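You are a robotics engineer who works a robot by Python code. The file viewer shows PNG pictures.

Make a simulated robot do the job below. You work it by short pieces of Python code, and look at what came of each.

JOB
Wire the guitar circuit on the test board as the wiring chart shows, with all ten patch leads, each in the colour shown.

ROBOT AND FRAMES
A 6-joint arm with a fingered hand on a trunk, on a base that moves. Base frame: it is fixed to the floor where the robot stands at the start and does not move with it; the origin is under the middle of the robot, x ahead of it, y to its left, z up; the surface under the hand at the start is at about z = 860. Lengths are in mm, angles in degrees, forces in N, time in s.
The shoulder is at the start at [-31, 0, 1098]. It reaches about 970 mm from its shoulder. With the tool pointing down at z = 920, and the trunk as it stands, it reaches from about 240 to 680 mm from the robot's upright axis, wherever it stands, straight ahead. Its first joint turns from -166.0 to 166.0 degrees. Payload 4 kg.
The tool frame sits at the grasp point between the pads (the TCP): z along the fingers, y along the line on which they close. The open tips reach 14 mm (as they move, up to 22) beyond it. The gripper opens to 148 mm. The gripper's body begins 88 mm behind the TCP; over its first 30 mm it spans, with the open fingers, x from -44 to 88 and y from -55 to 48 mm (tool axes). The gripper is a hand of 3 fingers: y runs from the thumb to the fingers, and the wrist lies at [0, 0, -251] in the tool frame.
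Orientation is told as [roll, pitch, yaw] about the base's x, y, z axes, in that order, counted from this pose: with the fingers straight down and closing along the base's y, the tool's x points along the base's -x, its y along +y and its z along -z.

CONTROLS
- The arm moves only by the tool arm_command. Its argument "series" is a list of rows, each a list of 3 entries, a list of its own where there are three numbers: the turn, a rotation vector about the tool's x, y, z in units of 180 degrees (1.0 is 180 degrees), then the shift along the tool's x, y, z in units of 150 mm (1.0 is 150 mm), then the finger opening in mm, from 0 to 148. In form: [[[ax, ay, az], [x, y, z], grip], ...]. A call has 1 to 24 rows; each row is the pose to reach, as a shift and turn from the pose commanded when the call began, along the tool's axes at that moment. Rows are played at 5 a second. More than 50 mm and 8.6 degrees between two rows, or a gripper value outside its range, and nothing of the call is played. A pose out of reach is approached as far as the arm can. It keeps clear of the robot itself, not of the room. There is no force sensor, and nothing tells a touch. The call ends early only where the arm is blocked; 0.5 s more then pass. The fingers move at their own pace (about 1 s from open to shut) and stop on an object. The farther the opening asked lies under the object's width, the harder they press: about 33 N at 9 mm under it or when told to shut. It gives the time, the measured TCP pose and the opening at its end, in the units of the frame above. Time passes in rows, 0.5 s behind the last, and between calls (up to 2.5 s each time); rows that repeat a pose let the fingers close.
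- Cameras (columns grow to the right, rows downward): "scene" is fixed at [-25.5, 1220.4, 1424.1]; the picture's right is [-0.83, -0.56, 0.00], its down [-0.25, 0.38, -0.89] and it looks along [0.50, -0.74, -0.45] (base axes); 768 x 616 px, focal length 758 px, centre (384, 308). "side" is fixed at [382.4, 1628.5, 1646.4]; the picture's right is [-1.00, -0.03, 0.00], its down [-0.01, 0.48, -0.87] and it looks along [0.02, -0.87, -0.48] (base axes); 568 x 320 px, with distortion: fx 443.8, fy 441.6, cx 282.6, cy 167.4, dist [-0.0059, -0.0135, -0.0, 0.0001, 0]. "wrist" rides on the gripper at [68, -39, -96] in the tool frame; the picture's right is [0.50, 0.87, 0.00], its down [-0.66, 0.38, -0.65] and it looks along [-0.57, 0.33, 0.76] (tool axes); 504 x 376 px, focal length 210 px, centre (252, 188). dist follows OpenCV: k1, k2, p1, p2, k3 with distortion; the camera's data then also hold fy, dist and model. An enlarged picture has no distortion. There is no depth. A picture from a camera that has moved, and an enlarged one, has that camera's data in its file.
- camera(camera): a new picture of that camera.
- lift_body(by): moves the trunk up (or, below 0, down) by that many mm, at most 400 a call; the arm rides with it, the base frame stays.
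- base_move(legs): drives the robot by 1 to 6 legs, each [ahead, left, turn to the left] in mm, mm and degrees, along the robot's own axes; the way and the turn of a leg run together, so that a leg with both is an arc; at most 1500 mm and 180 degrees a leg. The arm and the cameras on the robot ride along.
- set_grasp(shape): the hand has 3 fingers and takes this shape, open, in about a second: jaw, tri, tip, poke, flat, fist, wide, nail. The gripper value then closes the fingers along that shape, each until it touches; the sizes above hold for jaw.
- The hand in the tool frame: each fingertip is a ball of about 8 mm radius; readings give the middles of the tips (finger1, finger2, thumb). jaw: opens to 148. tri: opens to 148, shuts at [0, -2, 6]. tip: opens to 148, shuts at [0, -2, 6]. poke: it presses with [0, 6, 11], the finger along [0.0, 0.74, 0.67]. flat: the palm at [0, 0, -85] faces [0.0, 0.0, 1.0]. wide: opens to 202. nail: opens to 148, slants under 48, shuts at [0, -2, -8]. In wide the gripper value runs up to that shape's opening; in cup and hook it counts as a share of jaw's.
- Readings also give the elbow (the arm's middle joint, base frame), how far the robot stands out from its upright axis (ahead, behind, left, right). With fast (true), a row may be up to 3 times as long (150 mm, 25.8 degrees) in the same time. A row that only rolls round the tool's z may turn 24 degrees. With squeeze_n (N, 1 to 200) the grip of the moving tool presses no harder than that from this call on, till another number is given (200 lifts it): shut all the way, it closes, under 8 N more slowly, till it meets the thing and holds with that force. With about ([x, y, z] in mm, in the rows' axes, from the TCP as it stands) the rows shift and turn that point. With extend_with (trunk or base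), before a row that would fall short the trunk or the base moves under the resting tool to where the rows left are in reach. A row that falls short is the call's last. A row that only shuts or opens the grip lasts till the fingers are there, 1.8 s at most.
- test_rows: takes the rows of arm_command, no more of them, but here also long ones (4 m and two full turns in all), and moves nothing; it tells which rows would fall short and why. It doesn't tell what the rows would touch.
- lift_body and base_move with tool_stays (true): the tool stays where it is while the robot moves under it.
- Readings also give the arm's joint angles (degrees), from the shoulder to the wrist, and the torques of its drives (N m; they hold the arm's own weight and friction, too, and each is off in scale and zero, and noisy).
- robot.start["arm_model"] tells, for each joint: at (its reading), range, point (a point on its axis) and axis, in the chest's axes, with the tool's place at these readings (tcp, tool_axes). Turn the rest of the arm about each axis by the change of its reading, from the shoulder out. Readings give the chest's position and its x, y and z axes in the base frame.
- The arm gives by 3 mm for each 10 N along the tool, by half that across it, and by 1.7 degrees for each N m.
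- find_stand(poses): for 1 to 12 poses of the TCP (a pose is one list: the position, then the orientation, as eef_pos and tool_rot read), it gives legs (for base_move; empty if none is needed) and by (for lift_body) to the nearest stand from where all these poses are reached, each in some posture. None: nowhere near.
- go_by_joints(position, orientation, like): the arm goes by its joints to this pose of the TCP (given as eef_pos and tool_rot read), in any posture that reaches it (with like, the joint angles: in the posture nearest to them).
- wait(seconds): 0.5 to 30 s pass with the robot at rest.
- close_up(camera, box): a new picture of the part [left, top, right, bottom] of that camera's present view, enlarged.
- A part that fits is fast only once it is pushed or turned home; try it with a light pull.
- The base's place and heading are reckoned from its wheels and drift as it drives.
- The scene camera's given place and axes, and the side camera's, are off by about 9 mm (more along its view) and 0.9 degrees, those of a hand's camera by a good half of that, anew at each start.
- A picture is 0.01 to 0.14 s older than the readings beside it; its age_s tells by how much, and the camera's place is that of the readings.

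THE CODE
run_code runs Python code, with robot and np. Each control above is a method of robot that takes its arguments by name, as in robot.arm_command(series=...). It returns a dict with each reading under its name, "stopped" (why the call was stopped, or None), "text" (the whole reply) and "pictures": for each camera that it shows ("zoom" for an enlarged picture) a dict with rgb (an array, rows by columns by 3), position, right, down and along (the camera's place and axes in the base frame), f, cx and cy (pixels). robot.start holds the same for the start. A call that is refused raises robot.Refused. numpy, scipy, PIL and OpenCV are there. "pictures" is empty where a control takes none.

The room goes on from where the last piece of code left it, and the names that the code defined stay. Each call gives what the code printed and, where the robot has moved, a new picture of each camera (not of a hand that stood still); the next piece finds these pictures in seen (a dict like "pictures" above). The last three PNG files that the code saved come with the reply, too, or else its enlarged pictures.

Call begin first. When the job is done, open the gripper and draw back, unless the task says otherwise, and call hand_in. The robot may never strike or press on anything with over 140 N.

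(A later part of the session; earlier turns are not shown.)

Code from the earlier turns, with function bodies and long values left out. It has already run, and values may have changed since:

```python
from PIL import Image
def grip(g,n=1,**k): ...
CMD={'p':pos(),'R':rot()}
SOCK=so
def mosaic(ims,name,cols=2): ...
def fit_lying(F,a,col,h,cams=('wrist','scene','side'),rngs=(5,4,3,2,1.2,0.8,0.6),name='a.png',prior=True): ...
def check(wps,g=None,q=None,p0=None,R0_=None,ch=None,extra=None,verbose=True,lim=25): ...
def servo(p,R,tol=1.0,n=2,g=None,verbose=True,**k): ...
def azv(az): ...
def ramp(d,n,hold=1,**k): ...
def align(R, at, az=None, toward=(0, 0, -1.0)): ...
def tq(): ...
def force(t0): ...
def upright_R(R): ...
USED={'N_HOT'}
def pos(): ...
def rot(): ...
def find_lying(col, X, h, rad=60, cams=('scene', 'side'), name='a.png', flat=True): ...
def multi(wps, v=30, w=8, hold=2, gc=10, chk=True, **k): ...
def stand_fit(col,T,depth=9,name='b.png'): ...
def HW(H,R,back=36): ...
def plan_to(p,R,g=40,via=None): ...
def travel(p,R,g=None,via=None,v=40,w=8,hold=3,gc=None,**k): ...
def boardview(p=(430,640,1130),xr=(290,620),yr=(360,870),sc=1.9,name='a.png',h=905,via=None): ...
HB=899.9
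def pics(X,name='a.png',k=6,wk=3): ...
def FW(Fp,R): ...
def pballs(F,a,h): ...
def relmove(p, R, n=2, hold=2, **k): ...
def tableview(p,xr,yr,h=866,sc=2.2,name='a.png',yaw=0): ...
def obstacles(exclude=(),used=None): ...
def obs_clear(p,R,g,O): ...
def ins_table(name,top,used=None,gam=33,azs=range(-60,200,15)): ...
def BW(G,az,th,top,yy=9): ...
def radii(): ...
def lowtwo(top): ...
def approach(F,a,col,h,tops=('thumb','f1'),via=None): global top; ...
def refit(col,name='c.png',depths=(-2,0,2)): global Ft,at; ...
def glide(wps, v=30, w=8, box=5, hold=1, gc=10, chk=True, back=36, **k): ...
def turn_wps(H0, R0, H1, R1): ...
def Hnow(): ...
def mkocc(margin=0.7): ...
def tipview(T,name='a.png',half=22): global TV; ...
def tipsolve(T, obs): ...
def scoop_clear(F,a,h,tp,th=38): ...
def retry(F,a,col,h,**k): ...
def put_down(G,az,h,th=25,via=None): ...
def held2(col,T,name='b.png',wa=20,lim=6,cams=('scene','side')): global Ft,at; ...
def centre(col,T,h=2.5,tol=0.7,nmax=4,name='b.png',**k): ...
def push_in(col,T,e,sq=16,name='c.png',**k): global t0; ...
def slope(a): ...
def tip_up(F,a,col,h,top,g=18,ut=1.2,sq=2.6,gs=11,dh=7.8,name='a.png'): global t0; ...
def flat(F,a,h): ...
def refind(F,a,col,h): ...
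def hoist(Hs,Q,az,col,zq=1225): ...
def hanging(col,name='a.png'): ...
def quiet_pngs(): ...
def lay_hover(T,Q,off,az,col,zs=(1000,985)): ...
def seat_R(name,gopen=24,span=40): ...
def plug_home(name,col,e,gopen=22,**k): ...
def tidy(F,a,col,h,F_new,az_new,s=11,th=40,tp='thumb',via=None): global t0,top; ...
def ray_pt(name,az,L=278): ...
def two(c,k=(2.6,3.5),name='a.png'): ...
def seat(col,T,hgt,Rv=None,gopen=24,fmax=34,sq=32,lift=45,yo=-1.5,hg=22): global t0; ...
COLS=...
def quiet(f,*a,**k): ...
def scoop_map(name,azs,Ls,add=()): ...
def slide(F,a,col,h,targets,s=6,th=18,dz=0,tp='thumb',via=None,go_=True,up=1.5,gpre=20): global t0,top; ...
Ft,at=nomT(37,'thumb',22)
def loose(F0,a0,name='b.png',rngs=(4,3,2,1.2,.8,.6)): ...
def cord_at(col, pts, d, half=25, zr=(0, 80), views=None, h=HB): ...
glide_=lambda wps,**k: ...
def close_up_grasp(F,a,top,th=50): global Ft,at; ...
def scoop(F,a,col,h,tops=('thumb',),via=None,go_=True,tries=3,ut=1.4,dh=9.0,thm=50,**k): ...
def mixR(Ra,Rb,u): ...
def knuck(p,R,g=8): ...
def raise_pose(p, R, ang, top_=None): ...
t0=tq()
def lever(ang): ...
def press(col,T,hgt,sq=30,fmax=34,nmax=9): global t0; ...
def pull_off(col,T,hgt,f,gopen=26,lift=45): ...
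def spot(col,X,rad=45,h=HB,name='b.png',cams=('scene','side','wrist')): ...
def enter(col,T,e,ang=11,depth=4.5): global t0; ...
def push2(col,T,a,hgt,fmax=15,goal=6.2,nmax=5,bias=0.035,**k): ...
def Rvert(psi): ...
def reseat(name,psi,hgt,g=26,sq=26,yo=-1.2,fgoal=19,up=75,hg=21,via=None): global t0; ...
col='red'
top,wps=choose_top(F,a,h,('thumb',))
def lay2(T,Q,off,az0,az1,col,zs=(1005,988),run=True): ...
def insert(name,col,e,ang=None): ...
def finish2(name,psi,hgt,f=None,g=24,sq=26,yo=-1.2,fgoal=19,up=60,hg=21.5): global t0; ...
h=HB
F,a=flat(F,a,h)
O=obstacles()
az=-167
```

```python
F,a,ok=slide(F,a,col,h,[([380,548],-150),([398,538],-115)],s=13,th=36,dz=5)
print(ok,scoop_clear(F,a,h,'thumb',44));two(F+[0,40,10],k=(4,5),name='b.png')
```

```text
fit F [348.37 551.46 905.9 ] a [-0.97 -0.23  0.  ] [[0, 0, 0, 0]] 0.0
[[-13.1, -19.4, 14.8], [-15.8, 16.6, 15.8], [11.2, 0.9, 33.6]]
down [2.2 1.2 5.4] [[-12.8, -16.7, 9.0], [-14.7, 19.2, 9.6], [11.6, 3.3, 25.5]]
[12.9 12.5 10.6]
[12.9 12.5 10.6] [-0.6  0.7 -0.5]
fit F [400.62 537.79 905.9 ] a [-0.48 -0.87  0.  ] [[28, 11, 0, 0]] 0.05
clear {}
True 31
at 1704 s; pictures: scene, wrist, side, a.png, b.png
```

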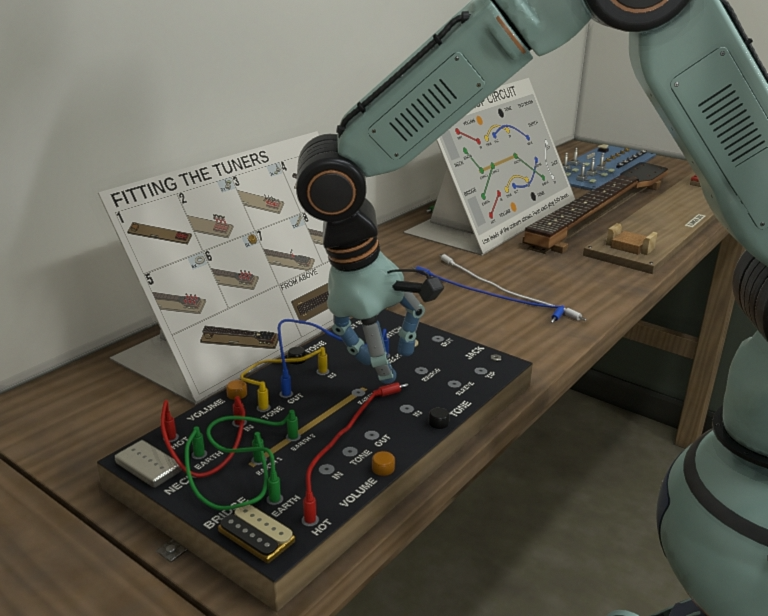

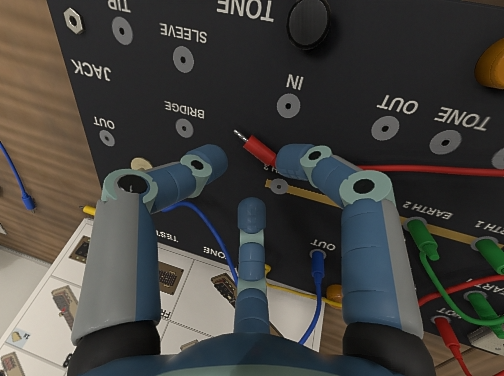

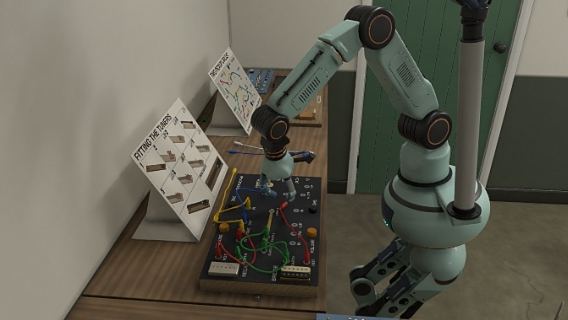

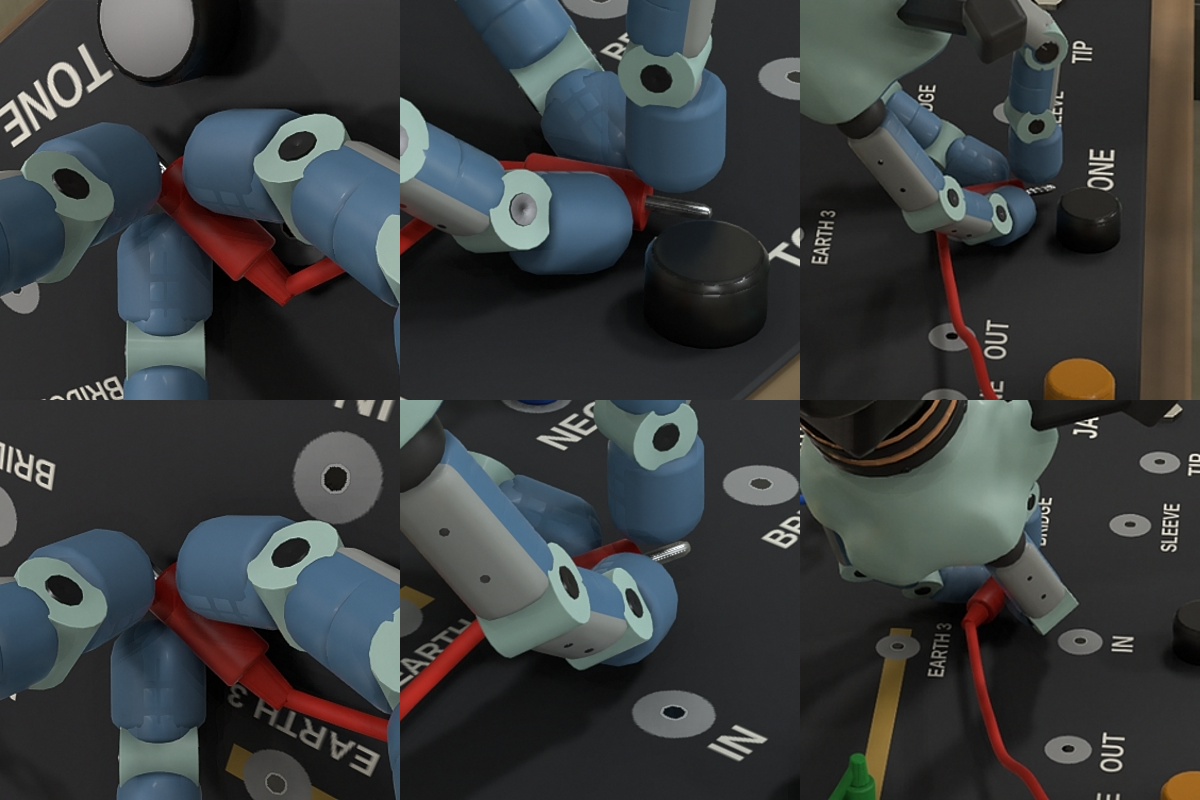

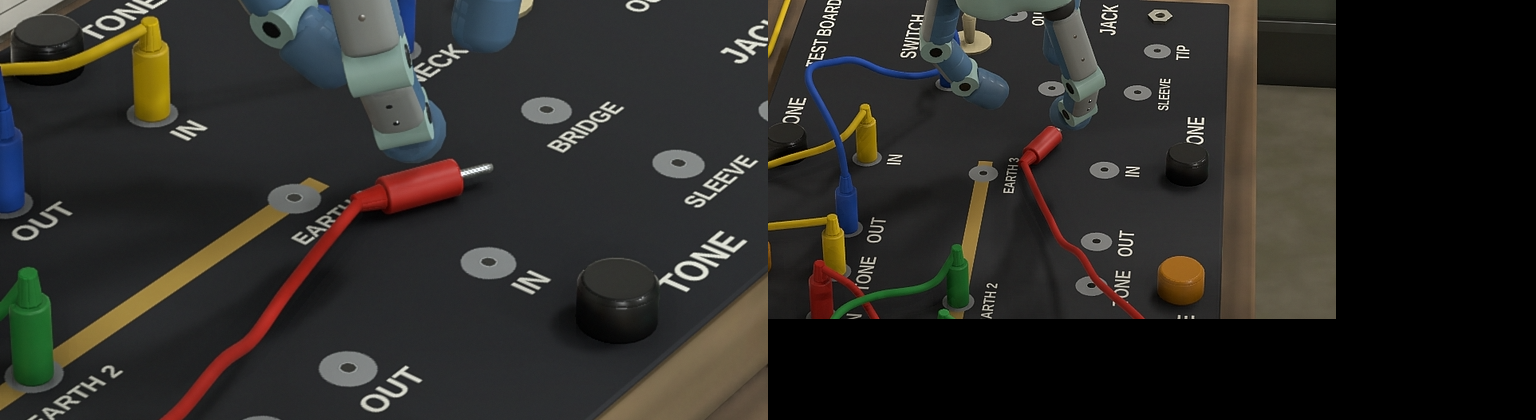

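```python
F,a,ok=scoop(F,a,col,h,go_=False,thm=44);print(ok);quiet_pngs()
```

```text
fit F [400.4  538.51 905.9 ] a [-0.48 -0.88 -0.  ] [[10, 4, 0, 0]] 0.06
 pressed 3.6 [[-26.1, -19.4, 10.1], [-25.5, 16.1, 11.4], [1.9, -1.3, 19.7]]
F [400.5 535.3 904.8] slope 10.6 az -118.5 [[19, 5, 0, 0], [5, 8, 0, 0], [17, 2, 0, 0]] 0.15
  s [25.8 25.2 -0.1] dist [19.3 16.6 16.4] gaps [ 84.  80. 196.] angle to tool 62 r [16.9 16.5 16.6]
F [398.4 536.6 906.3] slope 17.8 az -118.9 [[24, 11, 0, 0], [7, 8, 0, 0], [15, 4, 0, 0]] 0.25
  s [23.8 23.6  0.1] dist [18.  18.  14.1] gaps [103. 161.  96.] angle to tool 55 r [16.9 16.5 16.6]
 tipped, force 3.0
 closed 4.7 [[-20.4, -15.6, 10.3], [-21.0, 15.9, 11.1], [6.6, -0.7, 17.8]]
F [398.5 537.1 906.7] slope 16.3 az -119.0 [[17, 7, 0, 0], [3, 6, 0, 0], [10, 4, 0, 0]] 0.11
  s [22.4 23.2 -1.4] dist [14.7 17.3 11.8] gaps [104. 160.  96.] angle to tool 56 r [13.5 15.7 16.3]
try 0 ok
tilt 44
tilt1 [13.5 14.4 14.6] [ 0.  -0.2 -3. ]
g8 [13.5 14.4 12.6]
tilt2 [13.5 14.4 12.6] [-0.1 -0.1 -3.2] [14.  13.4]
g5 [13.5 14.4 11.9]
lifted [12.6 14.1 11.4]
g2 [12.6 14.1 11.4]
F [404.1 532.1 924.6] slope 10.1 az -115.5 [[11, 6, 0, 0], [7, 13, 0, 0], [0, 4, 0, 0]] 0.2
  s [22.9 22.7  9.3] dist [14.7 15.6 15.1] gaps [ 96. 160. 104.] angle to tool 36 r [12.6 14.1 11.4]
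True
at 1715 s; pictures: scene, wrist, side, c.png, a.png, b.png
```

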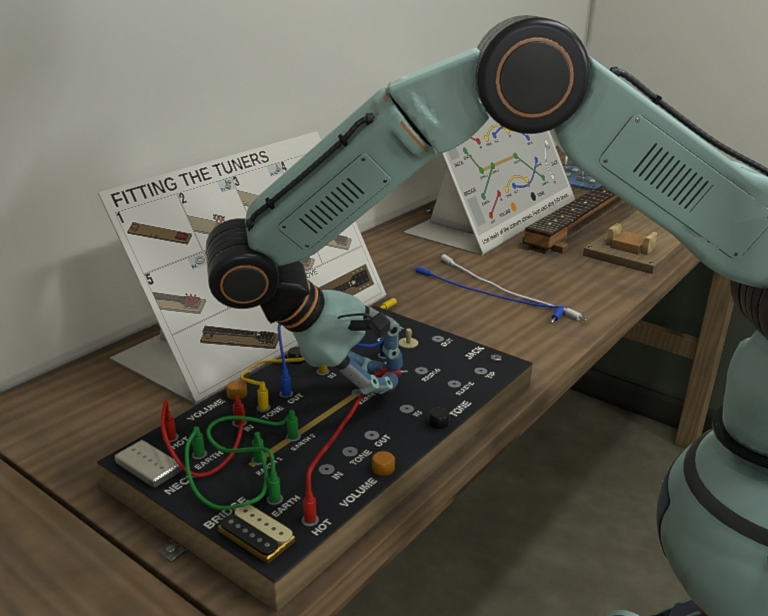

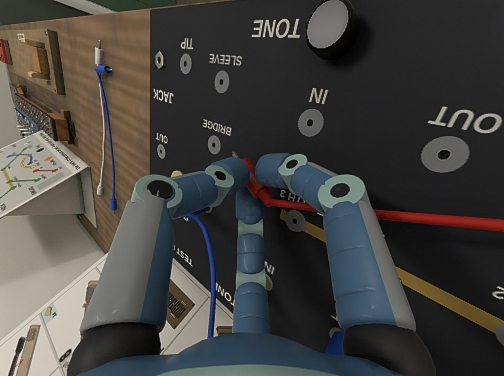

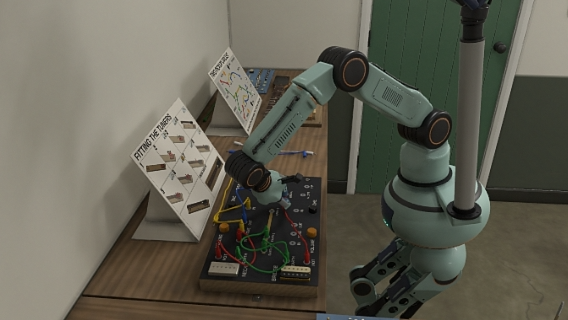

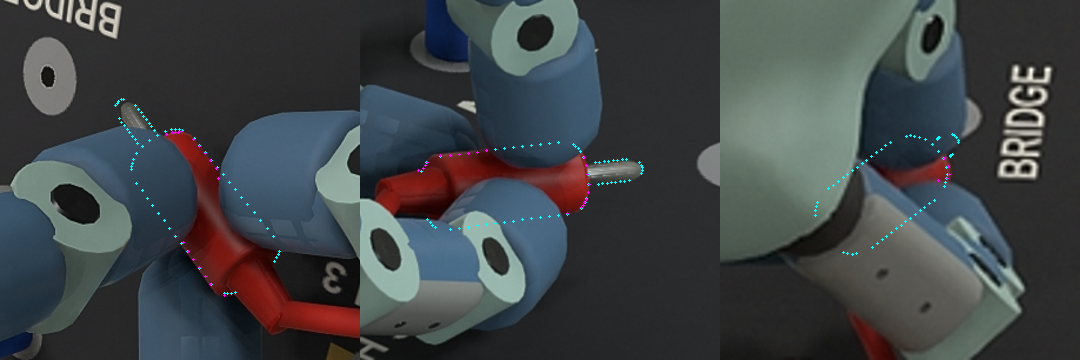

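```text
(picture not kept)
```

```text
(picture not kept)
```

```python
ins_table('BV_IN','thumb');T=SOCK['BV_IN']
Rv0=upright_R(rot());Ri=align(rot(),at,118);Rv1=upright_R(Ri)
wps=[HW([412,585,965],mixR(rot(),Rv0,.3)),HW([370,620,1000],Rv0),HW([315,670,1000],Rv1),HW([320,705,985],Ri),HW([365,712,975],Ri)]
ok,c,q=check(wps+[FW(T+[0,0,25.7],Ri)],g=10);print(ok)
if ok:
    glide(wps,v=22,w=8,box=2,hold=1,squeeze_n=12);print(radii());two([350,730,930]);refit(col)
```

```text
BV_IN -60:-5(B_HOT)/16(kBV) -45:ok -30:ok -15:ok 0:ok 15:2(kBV)/14(kBV) 30:-2(kBV)/12(kBV) 45:0(kBV)/13(kBV) 60:6(kBV)/16(kBV) 75:ok 90:ok 105:ok 120:ok 135:ok 150:-3(E2)/12(kBV) 165:-9(E2)/13(kBV) 180:ok 195:-4(E1)/22(kBV)
0 q [-31.  31.  90. -19.  80. -20.]  {}
1 q [-30.   9. 115.  -6.  48. -26.]  {}
2 q [-39.   9. 116.  -8.  48. -67.]  {}
3 q [ -23.   17.  117.   44.   50. -120.]  {}
4 q [ -22.   23.  108.   42.   53. -119.]  {}
5 q [ -21.   26.  105.   42.   53. -119.]  {'board': 24}
True
[11.2 13.4 10.2]
F [368.2 712.8 939.6] slope 84.4 az 128.0 [[9, 9, 0, 0], [10, 15, 0, 0], [9, 17, 0, 0]] 0.19
  s [22.3 20.7 12.1] dist [13.1 16.2 14.6] gaps [101. 101. 158.] angle to tool 30 r [11.2 13.4 10.2]
at 1719 s; pictures: scene, wrist, side, a.png, c.png
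```

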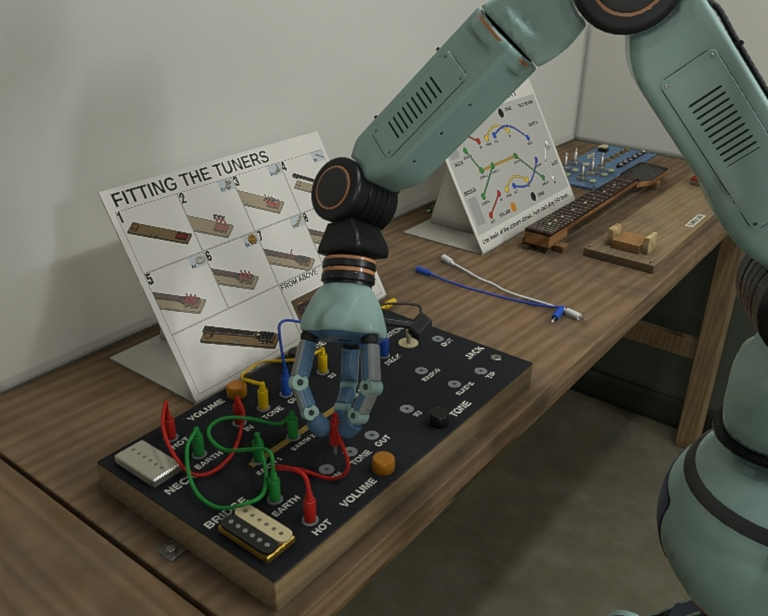

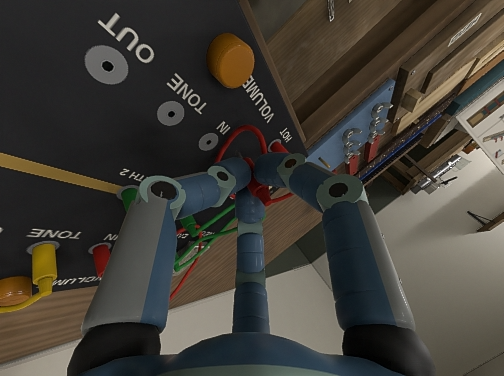

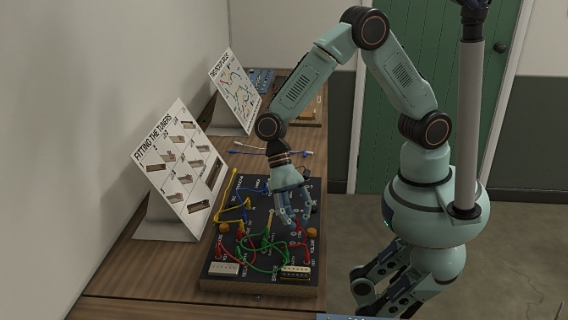

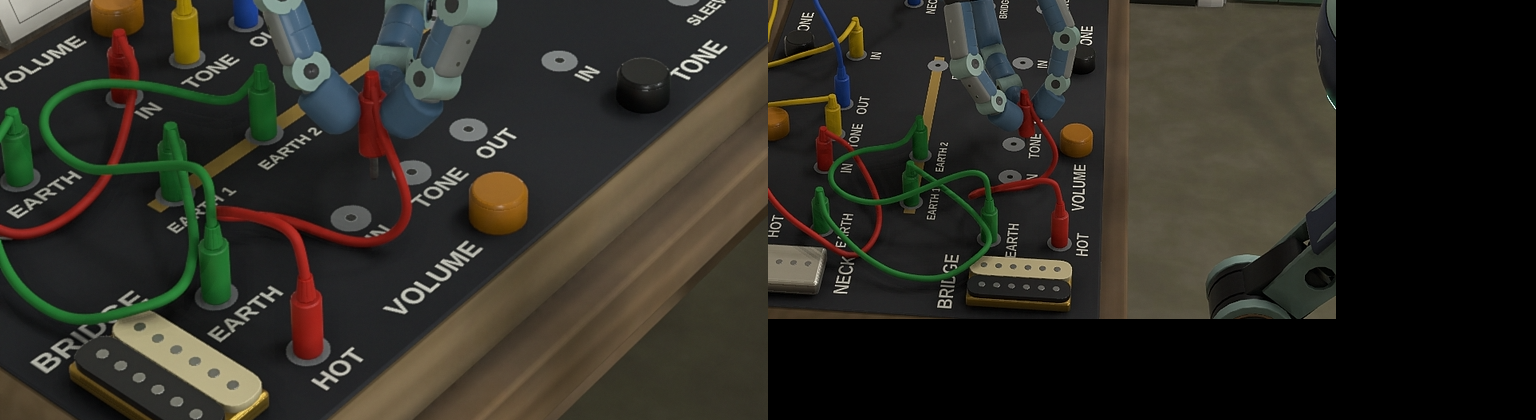

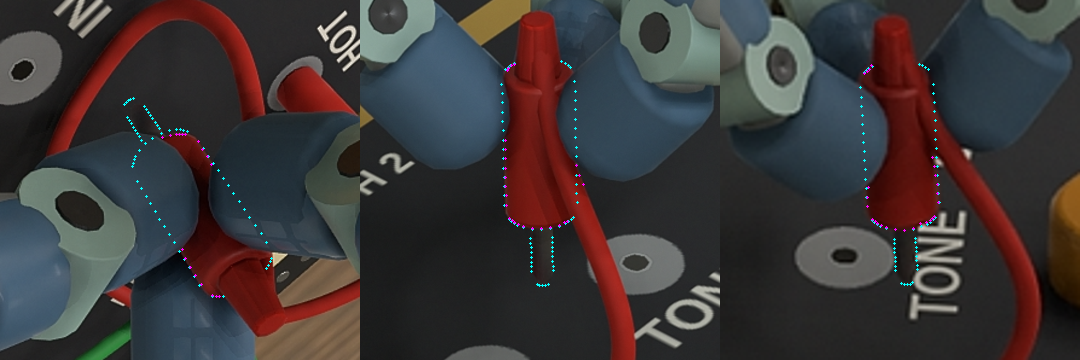

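```python
Ri=align(rot(),at,118)
glide([FW(T+[0,0,25.7],Ri)],v=12,box=2,hold=2)
F,a,e,ok=centre(col,T);print(ok,e,radii());tipview(T);Image.new('RGB',(8,8)).save('c.png')
```

```text
tip-hole [ 3.6 -1.3 12.6] a [-0.01  0.01 -1.  ] [23 23] 0.1 sd [0.17 0.28 0.08] shift [1.2 1.1 0.1] 
tip-hole [0.9 0.9 3.2] a [-0.01  0.01 -1.  ] [28 25] 0.09 sd [0.1  0.14 0.08] shift [-1.2 -0.9 -0.4] 
tip-hole [-1.  -0.4  2.3] a [-0.01  0.01 -1.  ] [27 25] 0.09 sd [0.11 0.14 0.08] shift [-0.5  0.4  0.7] 
tip-hole [-0.8 -0.2  2.4] a [-0.01  0.01 -1.  ] [27 25] 0.08 sd [0.11 0.14 0.08] shift [0.2 0.1 0.1] 
tip-hole [-0.8 -0.3  2.3] a [-0.01  0.01 -1.  ] [27 25] 0.08 sd [0.11 0.14 0.08] shift [ 0.  -0.  -0.1] 
True [-0.77 -0.26  2.34] [11.2 13.4 10.2]
at 1724 s; pictures: scene, wrist, side, b.png, a.png, c.png
```

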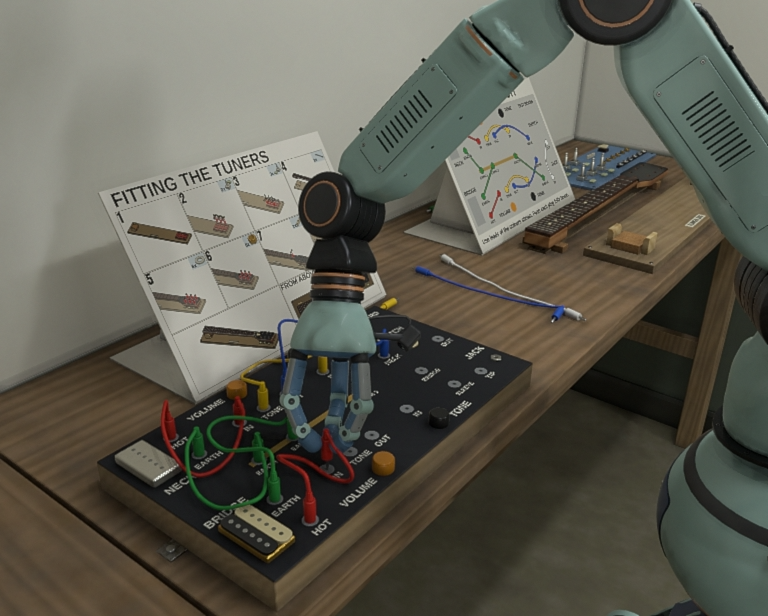

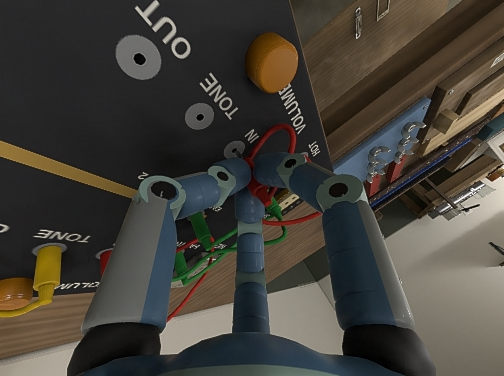

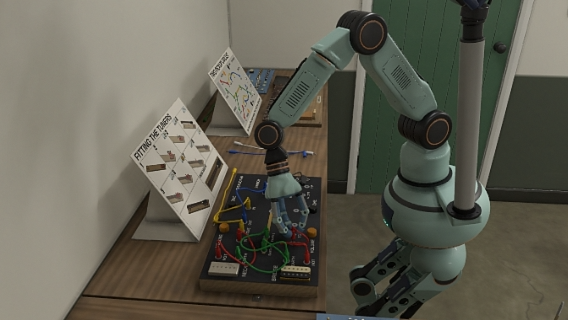

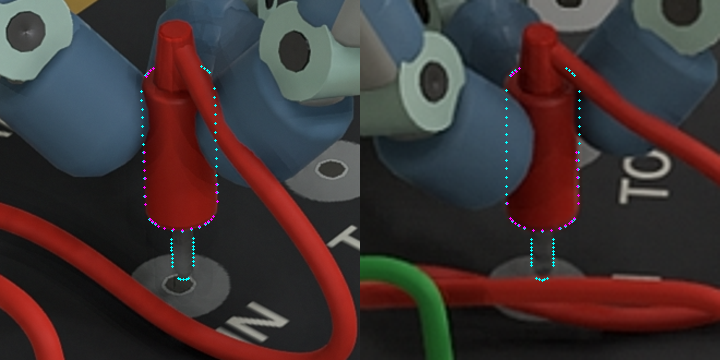

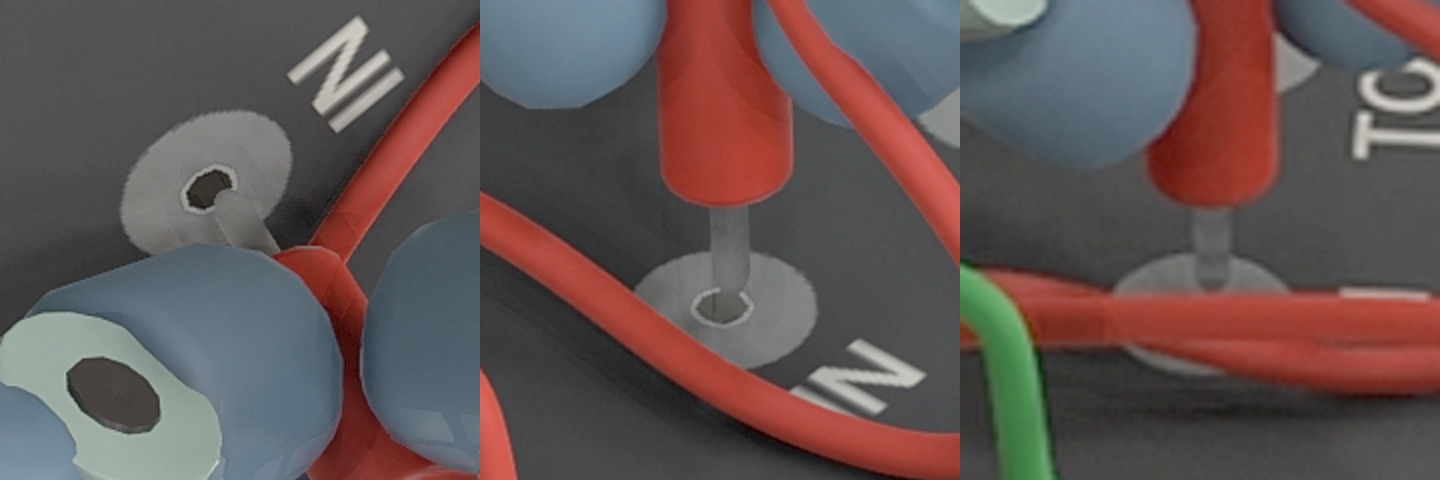

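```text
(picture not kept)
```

```python
def insert(name,col,e,ang=None,depth=4.8):
    global t0
    T_=SOCK[name];gam=np.degrees(np.arccos(at[2]));ang=float(np.clip(gam-20,0,14)) if ang is None else ang
    t0=tq();ramp([0,0,-e[2]-depth],2,hold=1);f=force(t0);F,a,e=loose(pos()+rot()@Ft,rot()@at,name='a.png');print(f.round(1))
    Fs,a2,info=stand_fit(col,T_,3,name=None);hgt=Fs[2]-T_[2]
    if hgt>12.3 or info['rms']>0.35 or (np.linalg.norm(e[:2])>2.2 and f[2]>4): print('not in the mouth?');return None
    if ang>3: lever(ang);Fs,a2,info=stand_fit(col,T_,13.7-hgt,name='b.png');hgt=Fs[2]-T_[2];print(force(t0).round(1),radii())
    return push2(col,T_,a2,hgt,goal=5.5)
r_=insert('BV_IN',col,e);print(r_)
```

```text
tip-hole [ 0.7  0.1 -3.9] a [ 0.02 -0.02 -1.  ] [26 22  9] 0.14 [11.2 13.4  7.2]
[ 0.5 -1.5  5.3]
  standing: front height 9.63 a [-0.01 -0.03 -1.  ] [[10, 15, 0, 0], [8, 14, 0, 0]] 0.12
  standing: front height 9.41 a [-0.01 -0.02 -1.  ] [[9, 15, 0, 0], [7, 14, 0, 0]] 0.1
[-0.7  0.6  2.2] [11.2 13.5  7.9]
  standing: front height 7.00 a [-0.01  0.01 -1.  ] [[10, 17, 0, 0], [7, 5, 0, 0]] 0.12
   force [-0.5  0.4  5.1] [11.4 13.5  8. ]
  standing: front height 5.78 a [-0.01 -0.   -1.  ] [[11, 10, 0, 0], [7, 4, 0, 0]] 0.16
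   force [ 0.3 -0.4 10.4] [10.4 13.5  6.9]
  standing: front height 4.42 a [ 0.   -0.02 -1.  ] [[8, 7, 0, 0], [6, 6, 0, 0]] 0.37
   force [ 0.2 -1.4 13.7] [10.  13.5  4.6]
(array([ 0.  , -0.02, -1.  ]), np.float64(4.418318243866565), array([ 0.17, -1.39, 13.73]))
at 1728 s; pictures: scene, wrist, side, a.png, b.png, c.png
```

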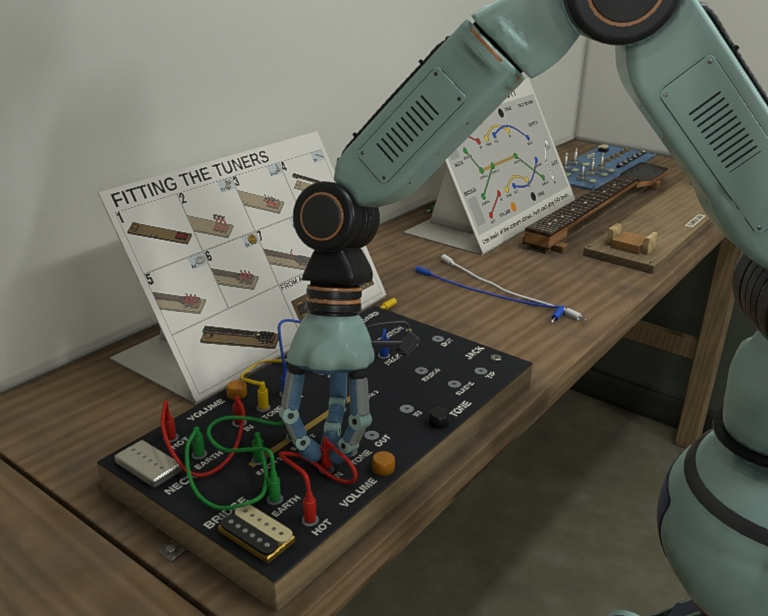

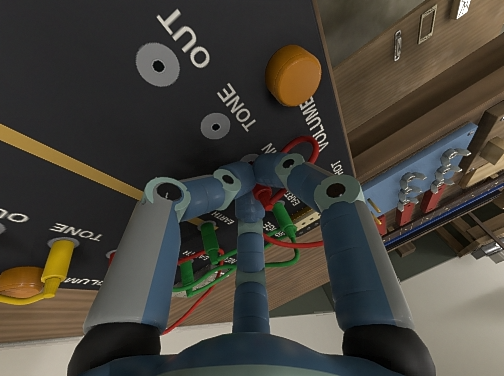

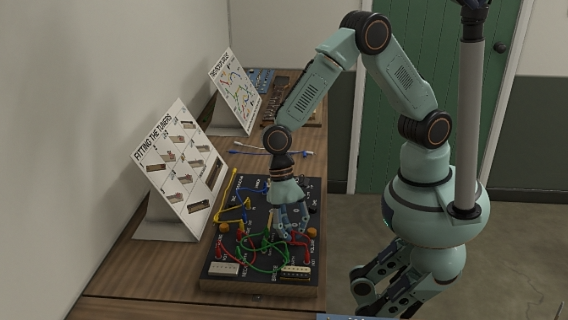

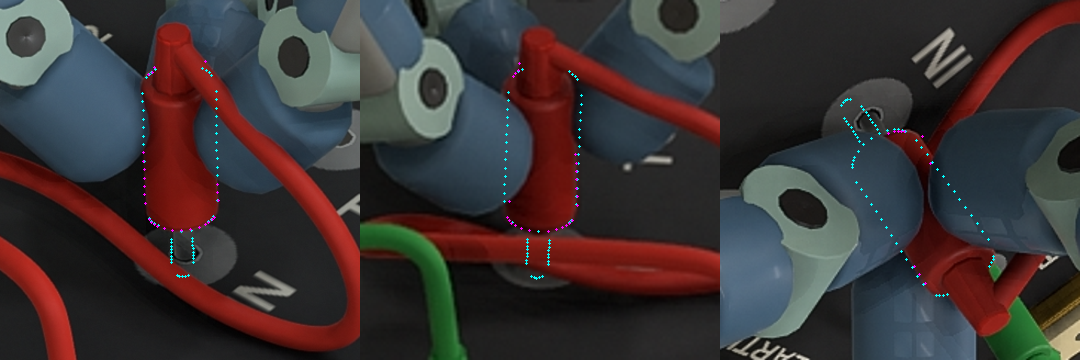

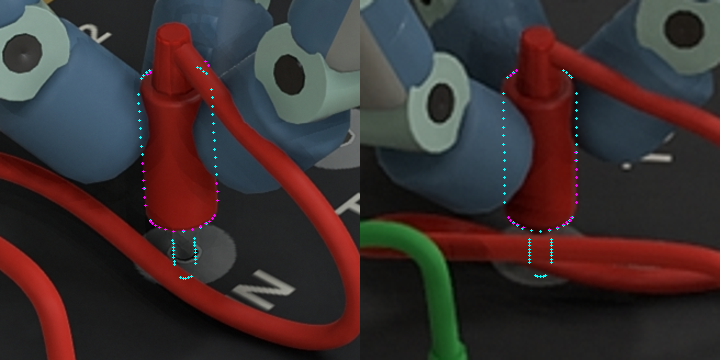

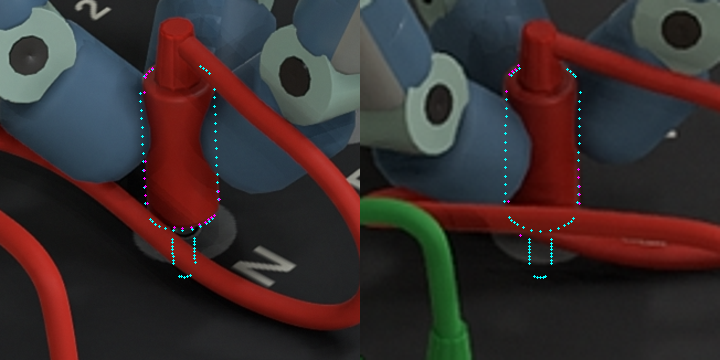

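```python
a,hgt,f=r_;Fs,as_,info=finish2('BV_IN',118,hgt,f)
```

```text
BV_IN {}
 grip [ 1.   1.  -1.8] [11.3 11.4  9.5]
  standing: front height 4.69 a [ 0.01 -0.   -1.  ] [[4, 15, 0, 0], [6, 0, 0, 0]] 0.12
   force [-0.2 -0.2 12.6] slip 0.5 [10.9 11.2  8.1]
  standing: front height 4.02 a [ 0.02 -0.   -1.  ] [[5, 16, 0, 0], [7, 0, 0, 0]] 0.09
   force [ 0.6  0.2 17.8] slip 0.8 [10.9 11.2  8.1]
  standing: front height 2.10 a [ 0.02  0.   -1.  ] [[6, 11, 0, 0], [6, 0, 0, 0]] 0.08
   force [ 0.1  0.6 16.1] slip 0.5 [10.9 11.2  8.1]
  standing: front height -0.03 a [-0.  0. -1.] [[5, 8, 0, 0], [4, 5, 0, 0]] 0.12
   force [-0.7 -0.1 15.6] slip 0.3 [10.9 11.2  8.1]
  standing: front height -0.42 a [-0.  0. -1.] [[4, 9, 0, 0], [4, 7, 0, 0]] 0.17
   force [-1.   0.9 22.5] slip 1.1 [10.9 11.2  8.1]
   pull 4.6   pull 0.1   pull -3.1
  standing: front height -0.31 a [ 0.01 -0.01 -1.  ] [[28, 8, 0, 0], [27, 13, 0, 0]] 0.14
at 1744 s; pictures: scene, wrist, side, b.png, a.png, c.png
```

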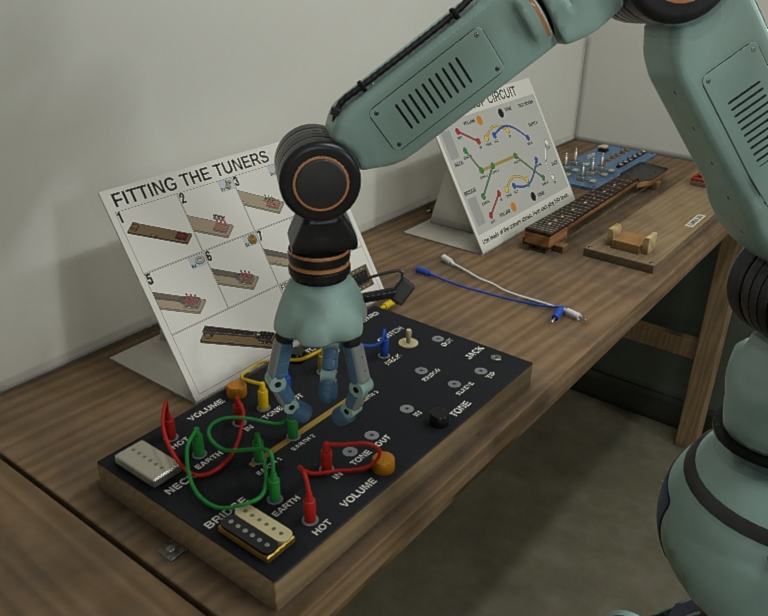

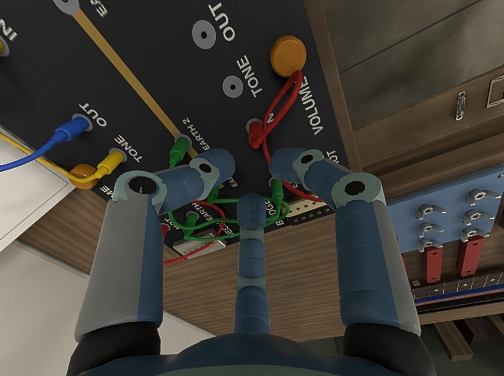

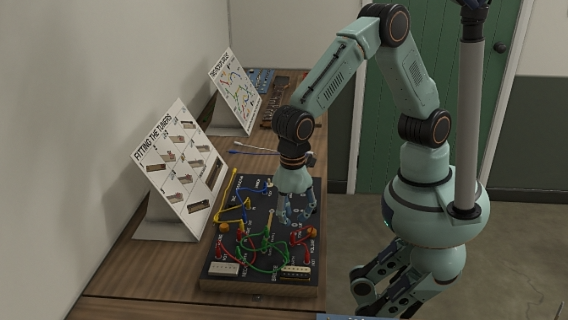

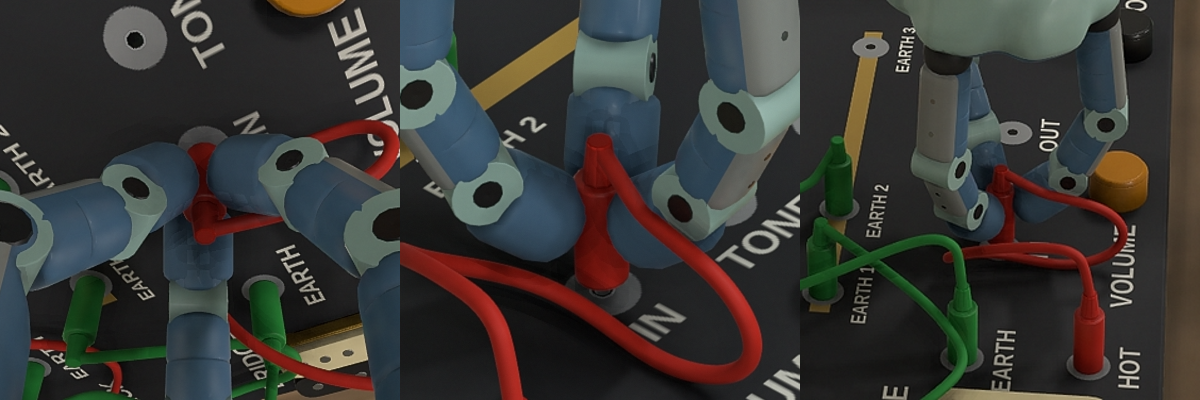

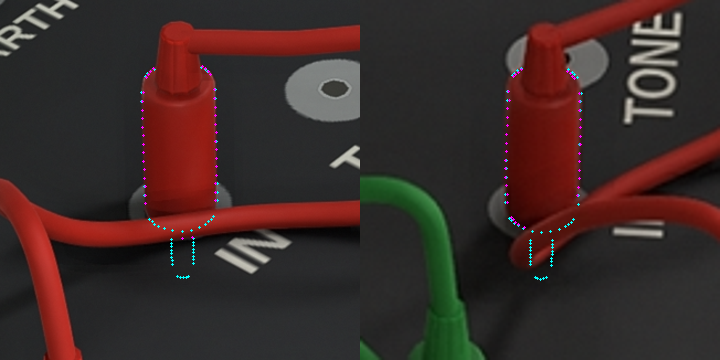

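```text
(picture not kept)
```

```python
ramp([0,0,70],2,hold=0,g=40);col='yellow';h=860.
im=tableview((480,220,1090),(280,680),(20,400),866,2.2,'a.png')
F,a,info=fit_lying([584,266,866],azv(-94),col,h+6,name=None,cams=('wrist','scene'));F,a=flat(F,a,h);az=np.degrees(np.arctan2(a[1],a[0]))
G=F-a*12;G[2]=h+18.5
for th in (10,18):
    p,R=BW(G,az,th,'thumb',yy=5.8);wps=plan_to(p+[0,0,60],R,0);q=check(wps,g=0,verbose=False)[2];check([(p,R)],g=0,q=q,p0=p+[0,0,60],R0_=R,lim=40)
```

```text
fit F [584.58 266.06 865.7 ] a [-0.11 -0.99  0.03] [[28, 15, 0, 0], [28, 16, 0, 0]] 0.32
0 q [  9.  41.  78. -11.  53. -85.]  {'stand2': 3, 'table': 8}
0 q [  6.  41.  78. -21.  54. -75.]  {'stand2': 1, 'table': 9, 'board': 35}
at 1748 s; pictures: scene, wrist, side, a.png
```

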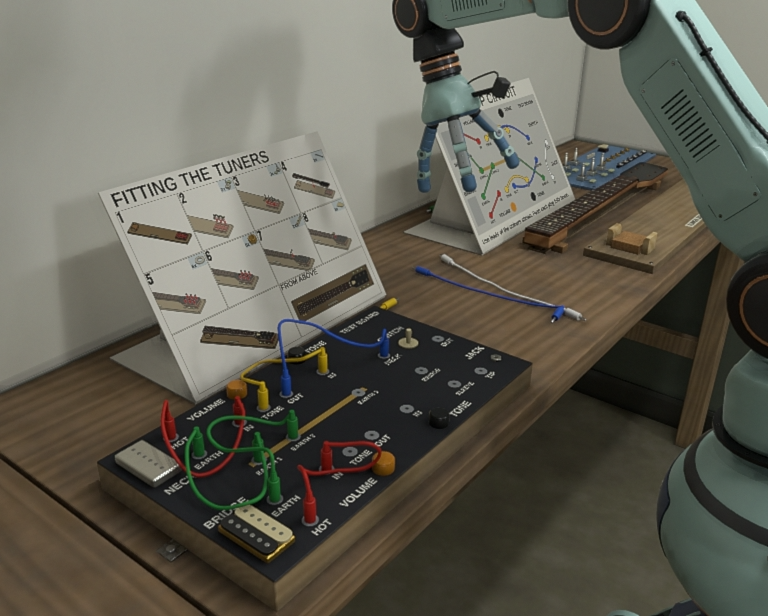

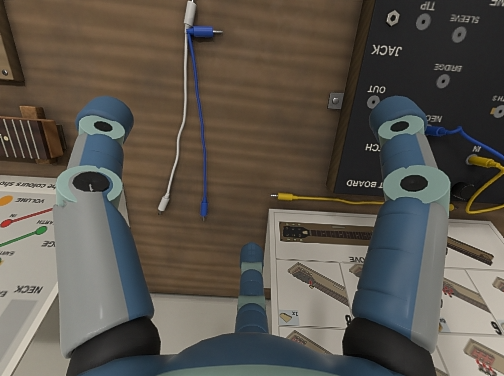

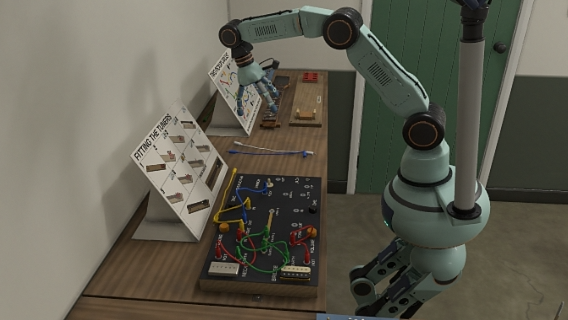

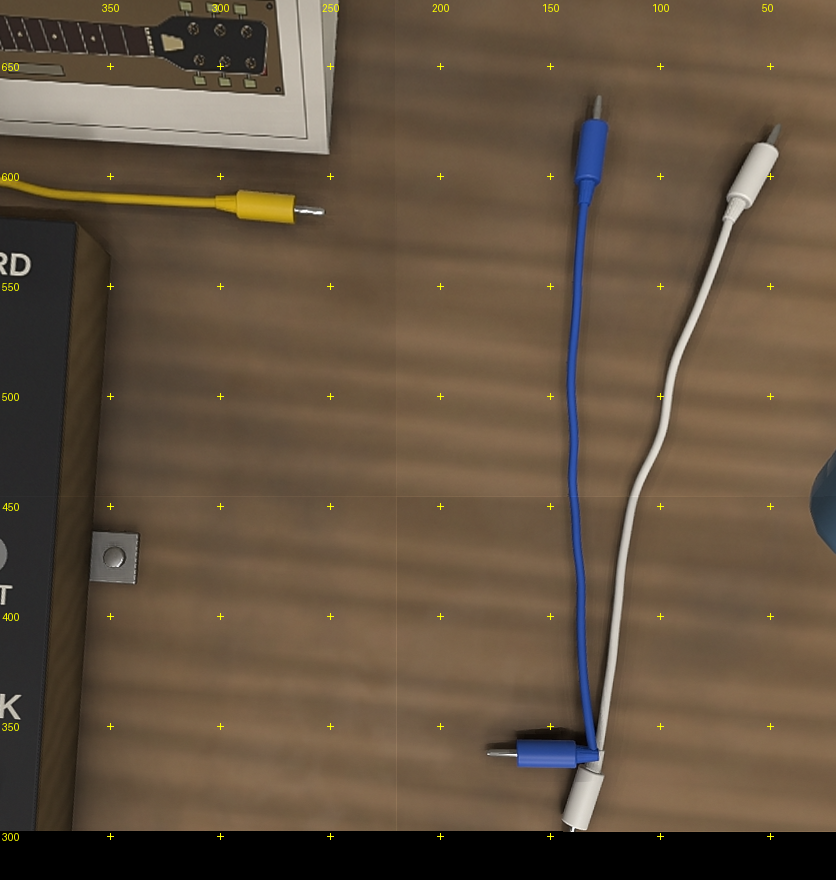

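```python
def vdrag(F,a,col,h,targets,dz=0,th=8,s=12,fn=4.5):
    global t0,top
    top='thumb';az=np.degrees(np.arctan2(a[1],a[0]));G=F-a*s;G[2]=h+18.5
    p,R=BW(G,az+dz,th,top,yy=5.3)
    travel(p+[0,0,70],R,g=0,squeeze_n=200,hold=3,gc=60,via=[p+[-30,0,130]]);ok,c,q=check([(p,R)],g=0,lim=20);assert ok and c['stand2']>3 and c['stand1']>3
    relmove(p+[0,0,10],R,n=4,hold=2);relmove(p+[0,0,6],R,n=1,hold=1);t0=tq();print(pballs(F,a,h));ramp([0,0,-6],2,hold=1)
    for i in range(4):
        f=force(t0)[2]
        if f>fn: break
        ramp([0,0,-1.2],1,hold=0)
    print('pressed %.1f'%f,pballs(F,a,h));i1=pics(G,None);dp=CMD['p']-BW(G,az+dz,th,top,yy=5.3)[0]
    wps=[]
    for Fn,azn in targets: p,R=BW(np.r_[Fn[:2],h+18.5]-azv(azn)*s,azn,th,top,yy=5.3);wps.append((p+dp,R))
    multi(wps,v=9,w=5,hold=1,verbose=False,chk=False);print(force(t0).round(1));mosaic(i1+pics(pos(),None),'a.png',3);ramp([0,0,45],3,hold=2)
vdrag(F,a,col,h,[([572,232],-98),([522,195],-118)],dz=14)
```

```text
0 q [  10.   40.   80.   -8.   49. -101.]  {'stand2': 9, 'table': 8}
[[-10.2, -16.0, 25.3], [-15.5, 11.7, 25.7], [11.4, 5.3, 29.0]]
pressed 5.0 [[-8.5, -7.3, 22.0], [-12.6, 9.0, 21.2], [4.3, 4.4, 24.4]]
[0.5 1.1 3.1]
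at 1759 s; pictures: scene, wrist, side, a.png
```

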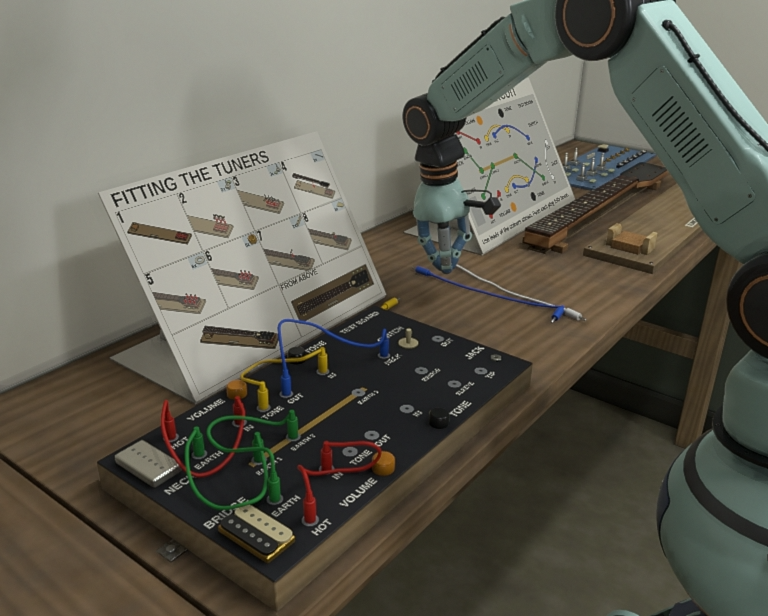

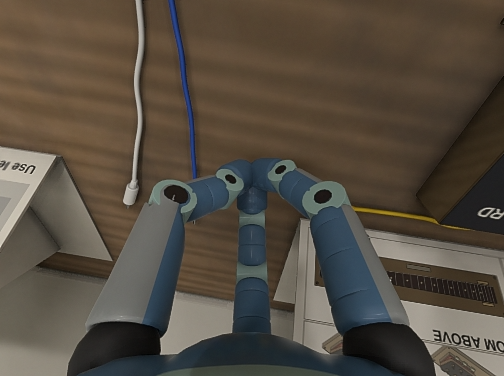

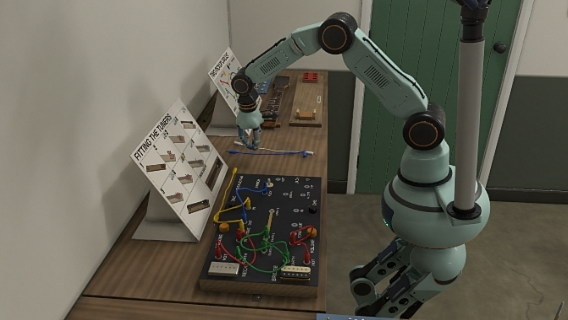

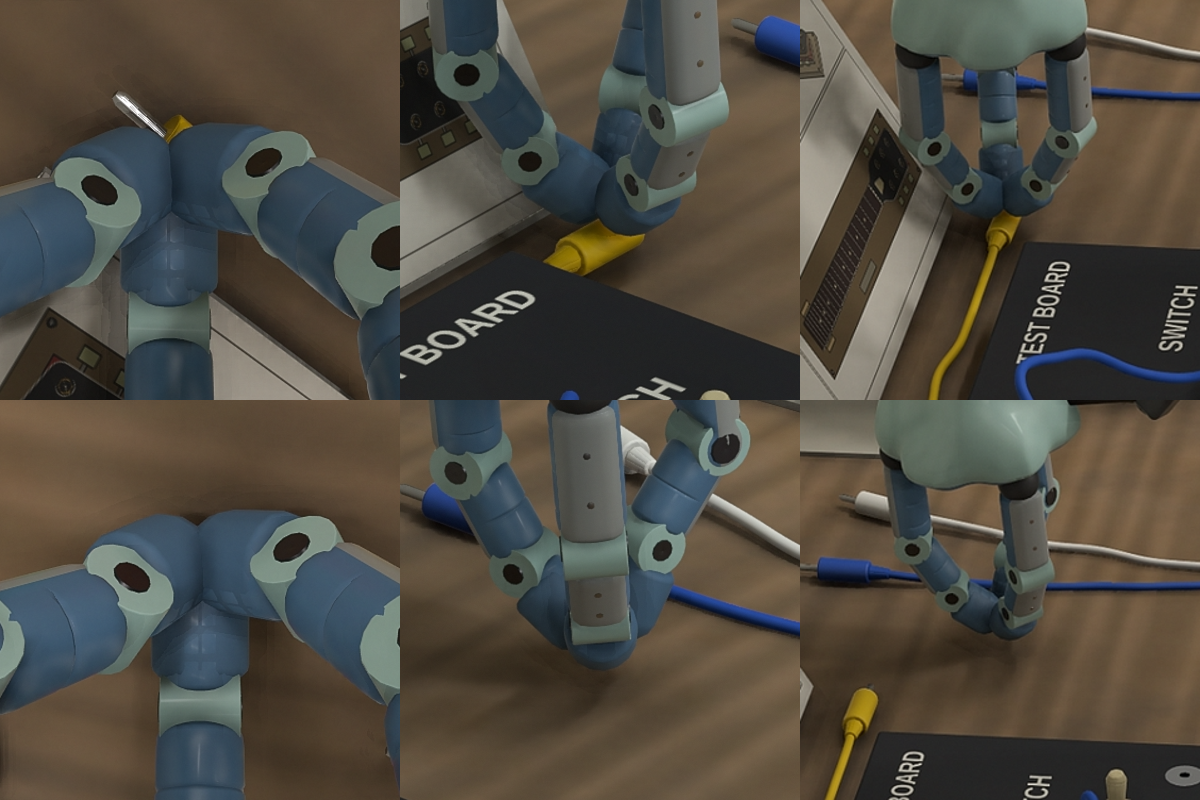

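```python
def vdrag(F,a,col,h,targets,dz=0,th=8,s=12,fn=4.0,via=None):
    global t0,top
    top='thumb';az=np.degrees(np.arctan2(a[1],a[0]));G=F-a*s;G[2]=h+18.5
    p,R=BW(G,az+dz,th,top,yy=5.3);grip(0,2,squeeze_n=20)
    travel(p+[0,0,35],R,g=0,hold=2,via=via);ok,c,q=check([(p,R)],g=0,lim=20);assert ok and c['stand2']>3 and c['stand1']>3
    relmove(p+[0,0,5],R,n=3,hold=2);t0=tq();print(pballs(F,a,h));relmove(p+[0,0,-1],R,n=2,hold=1)
    for i in range(5):
        f=force(t0)[2]
        if f>fn and lowtwo(top)[:,2].mean()<h+20: break
        ramp([0,0,-1.2],1,hold=0)
    print('pressed %.1f'%f,pballs(F,a,h));i1=pics(G,None);dp=CMD['p']-BW(G,az+dz,th,top,yy=5.3)[0]
    wps=[]
    for Fn,azn in targets: p,R=BW(np.r_[Fn[:2],h+18.5]-azv(azn)*s,azn,th,top,yy=5.3);wps.append((p+dp,R))
    multi(wps,v=9,w=5,hold=1,verbose=False,chk=False);print(force(t0).round(1));mosaic(i1+pics(pos(),None),'a.png',3);ramp([0,0,45],3,hold=2)
vdrag(F,a,col,h,[([572,232],-98),([522,195],-118)],dz=12,s=13)
```

```text
0 q [ 10.  40.  80.  -8.  50. -99.]  {'stand2': 8, 'table': 8}
[[-9.5, -9.0, 24.7], [-13.0, 7.1, 23.6], [2.6, 1.6, 26.2]]
pressed 24.5 [[-10.8, -4.1, 21.3], [-15.2, 12.5, 18.6], [2.0, 5.8, 19.7]]
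[0.4 0.8 2.4]
at 1770 s; pictures: scene, wrist, side, a.png
```

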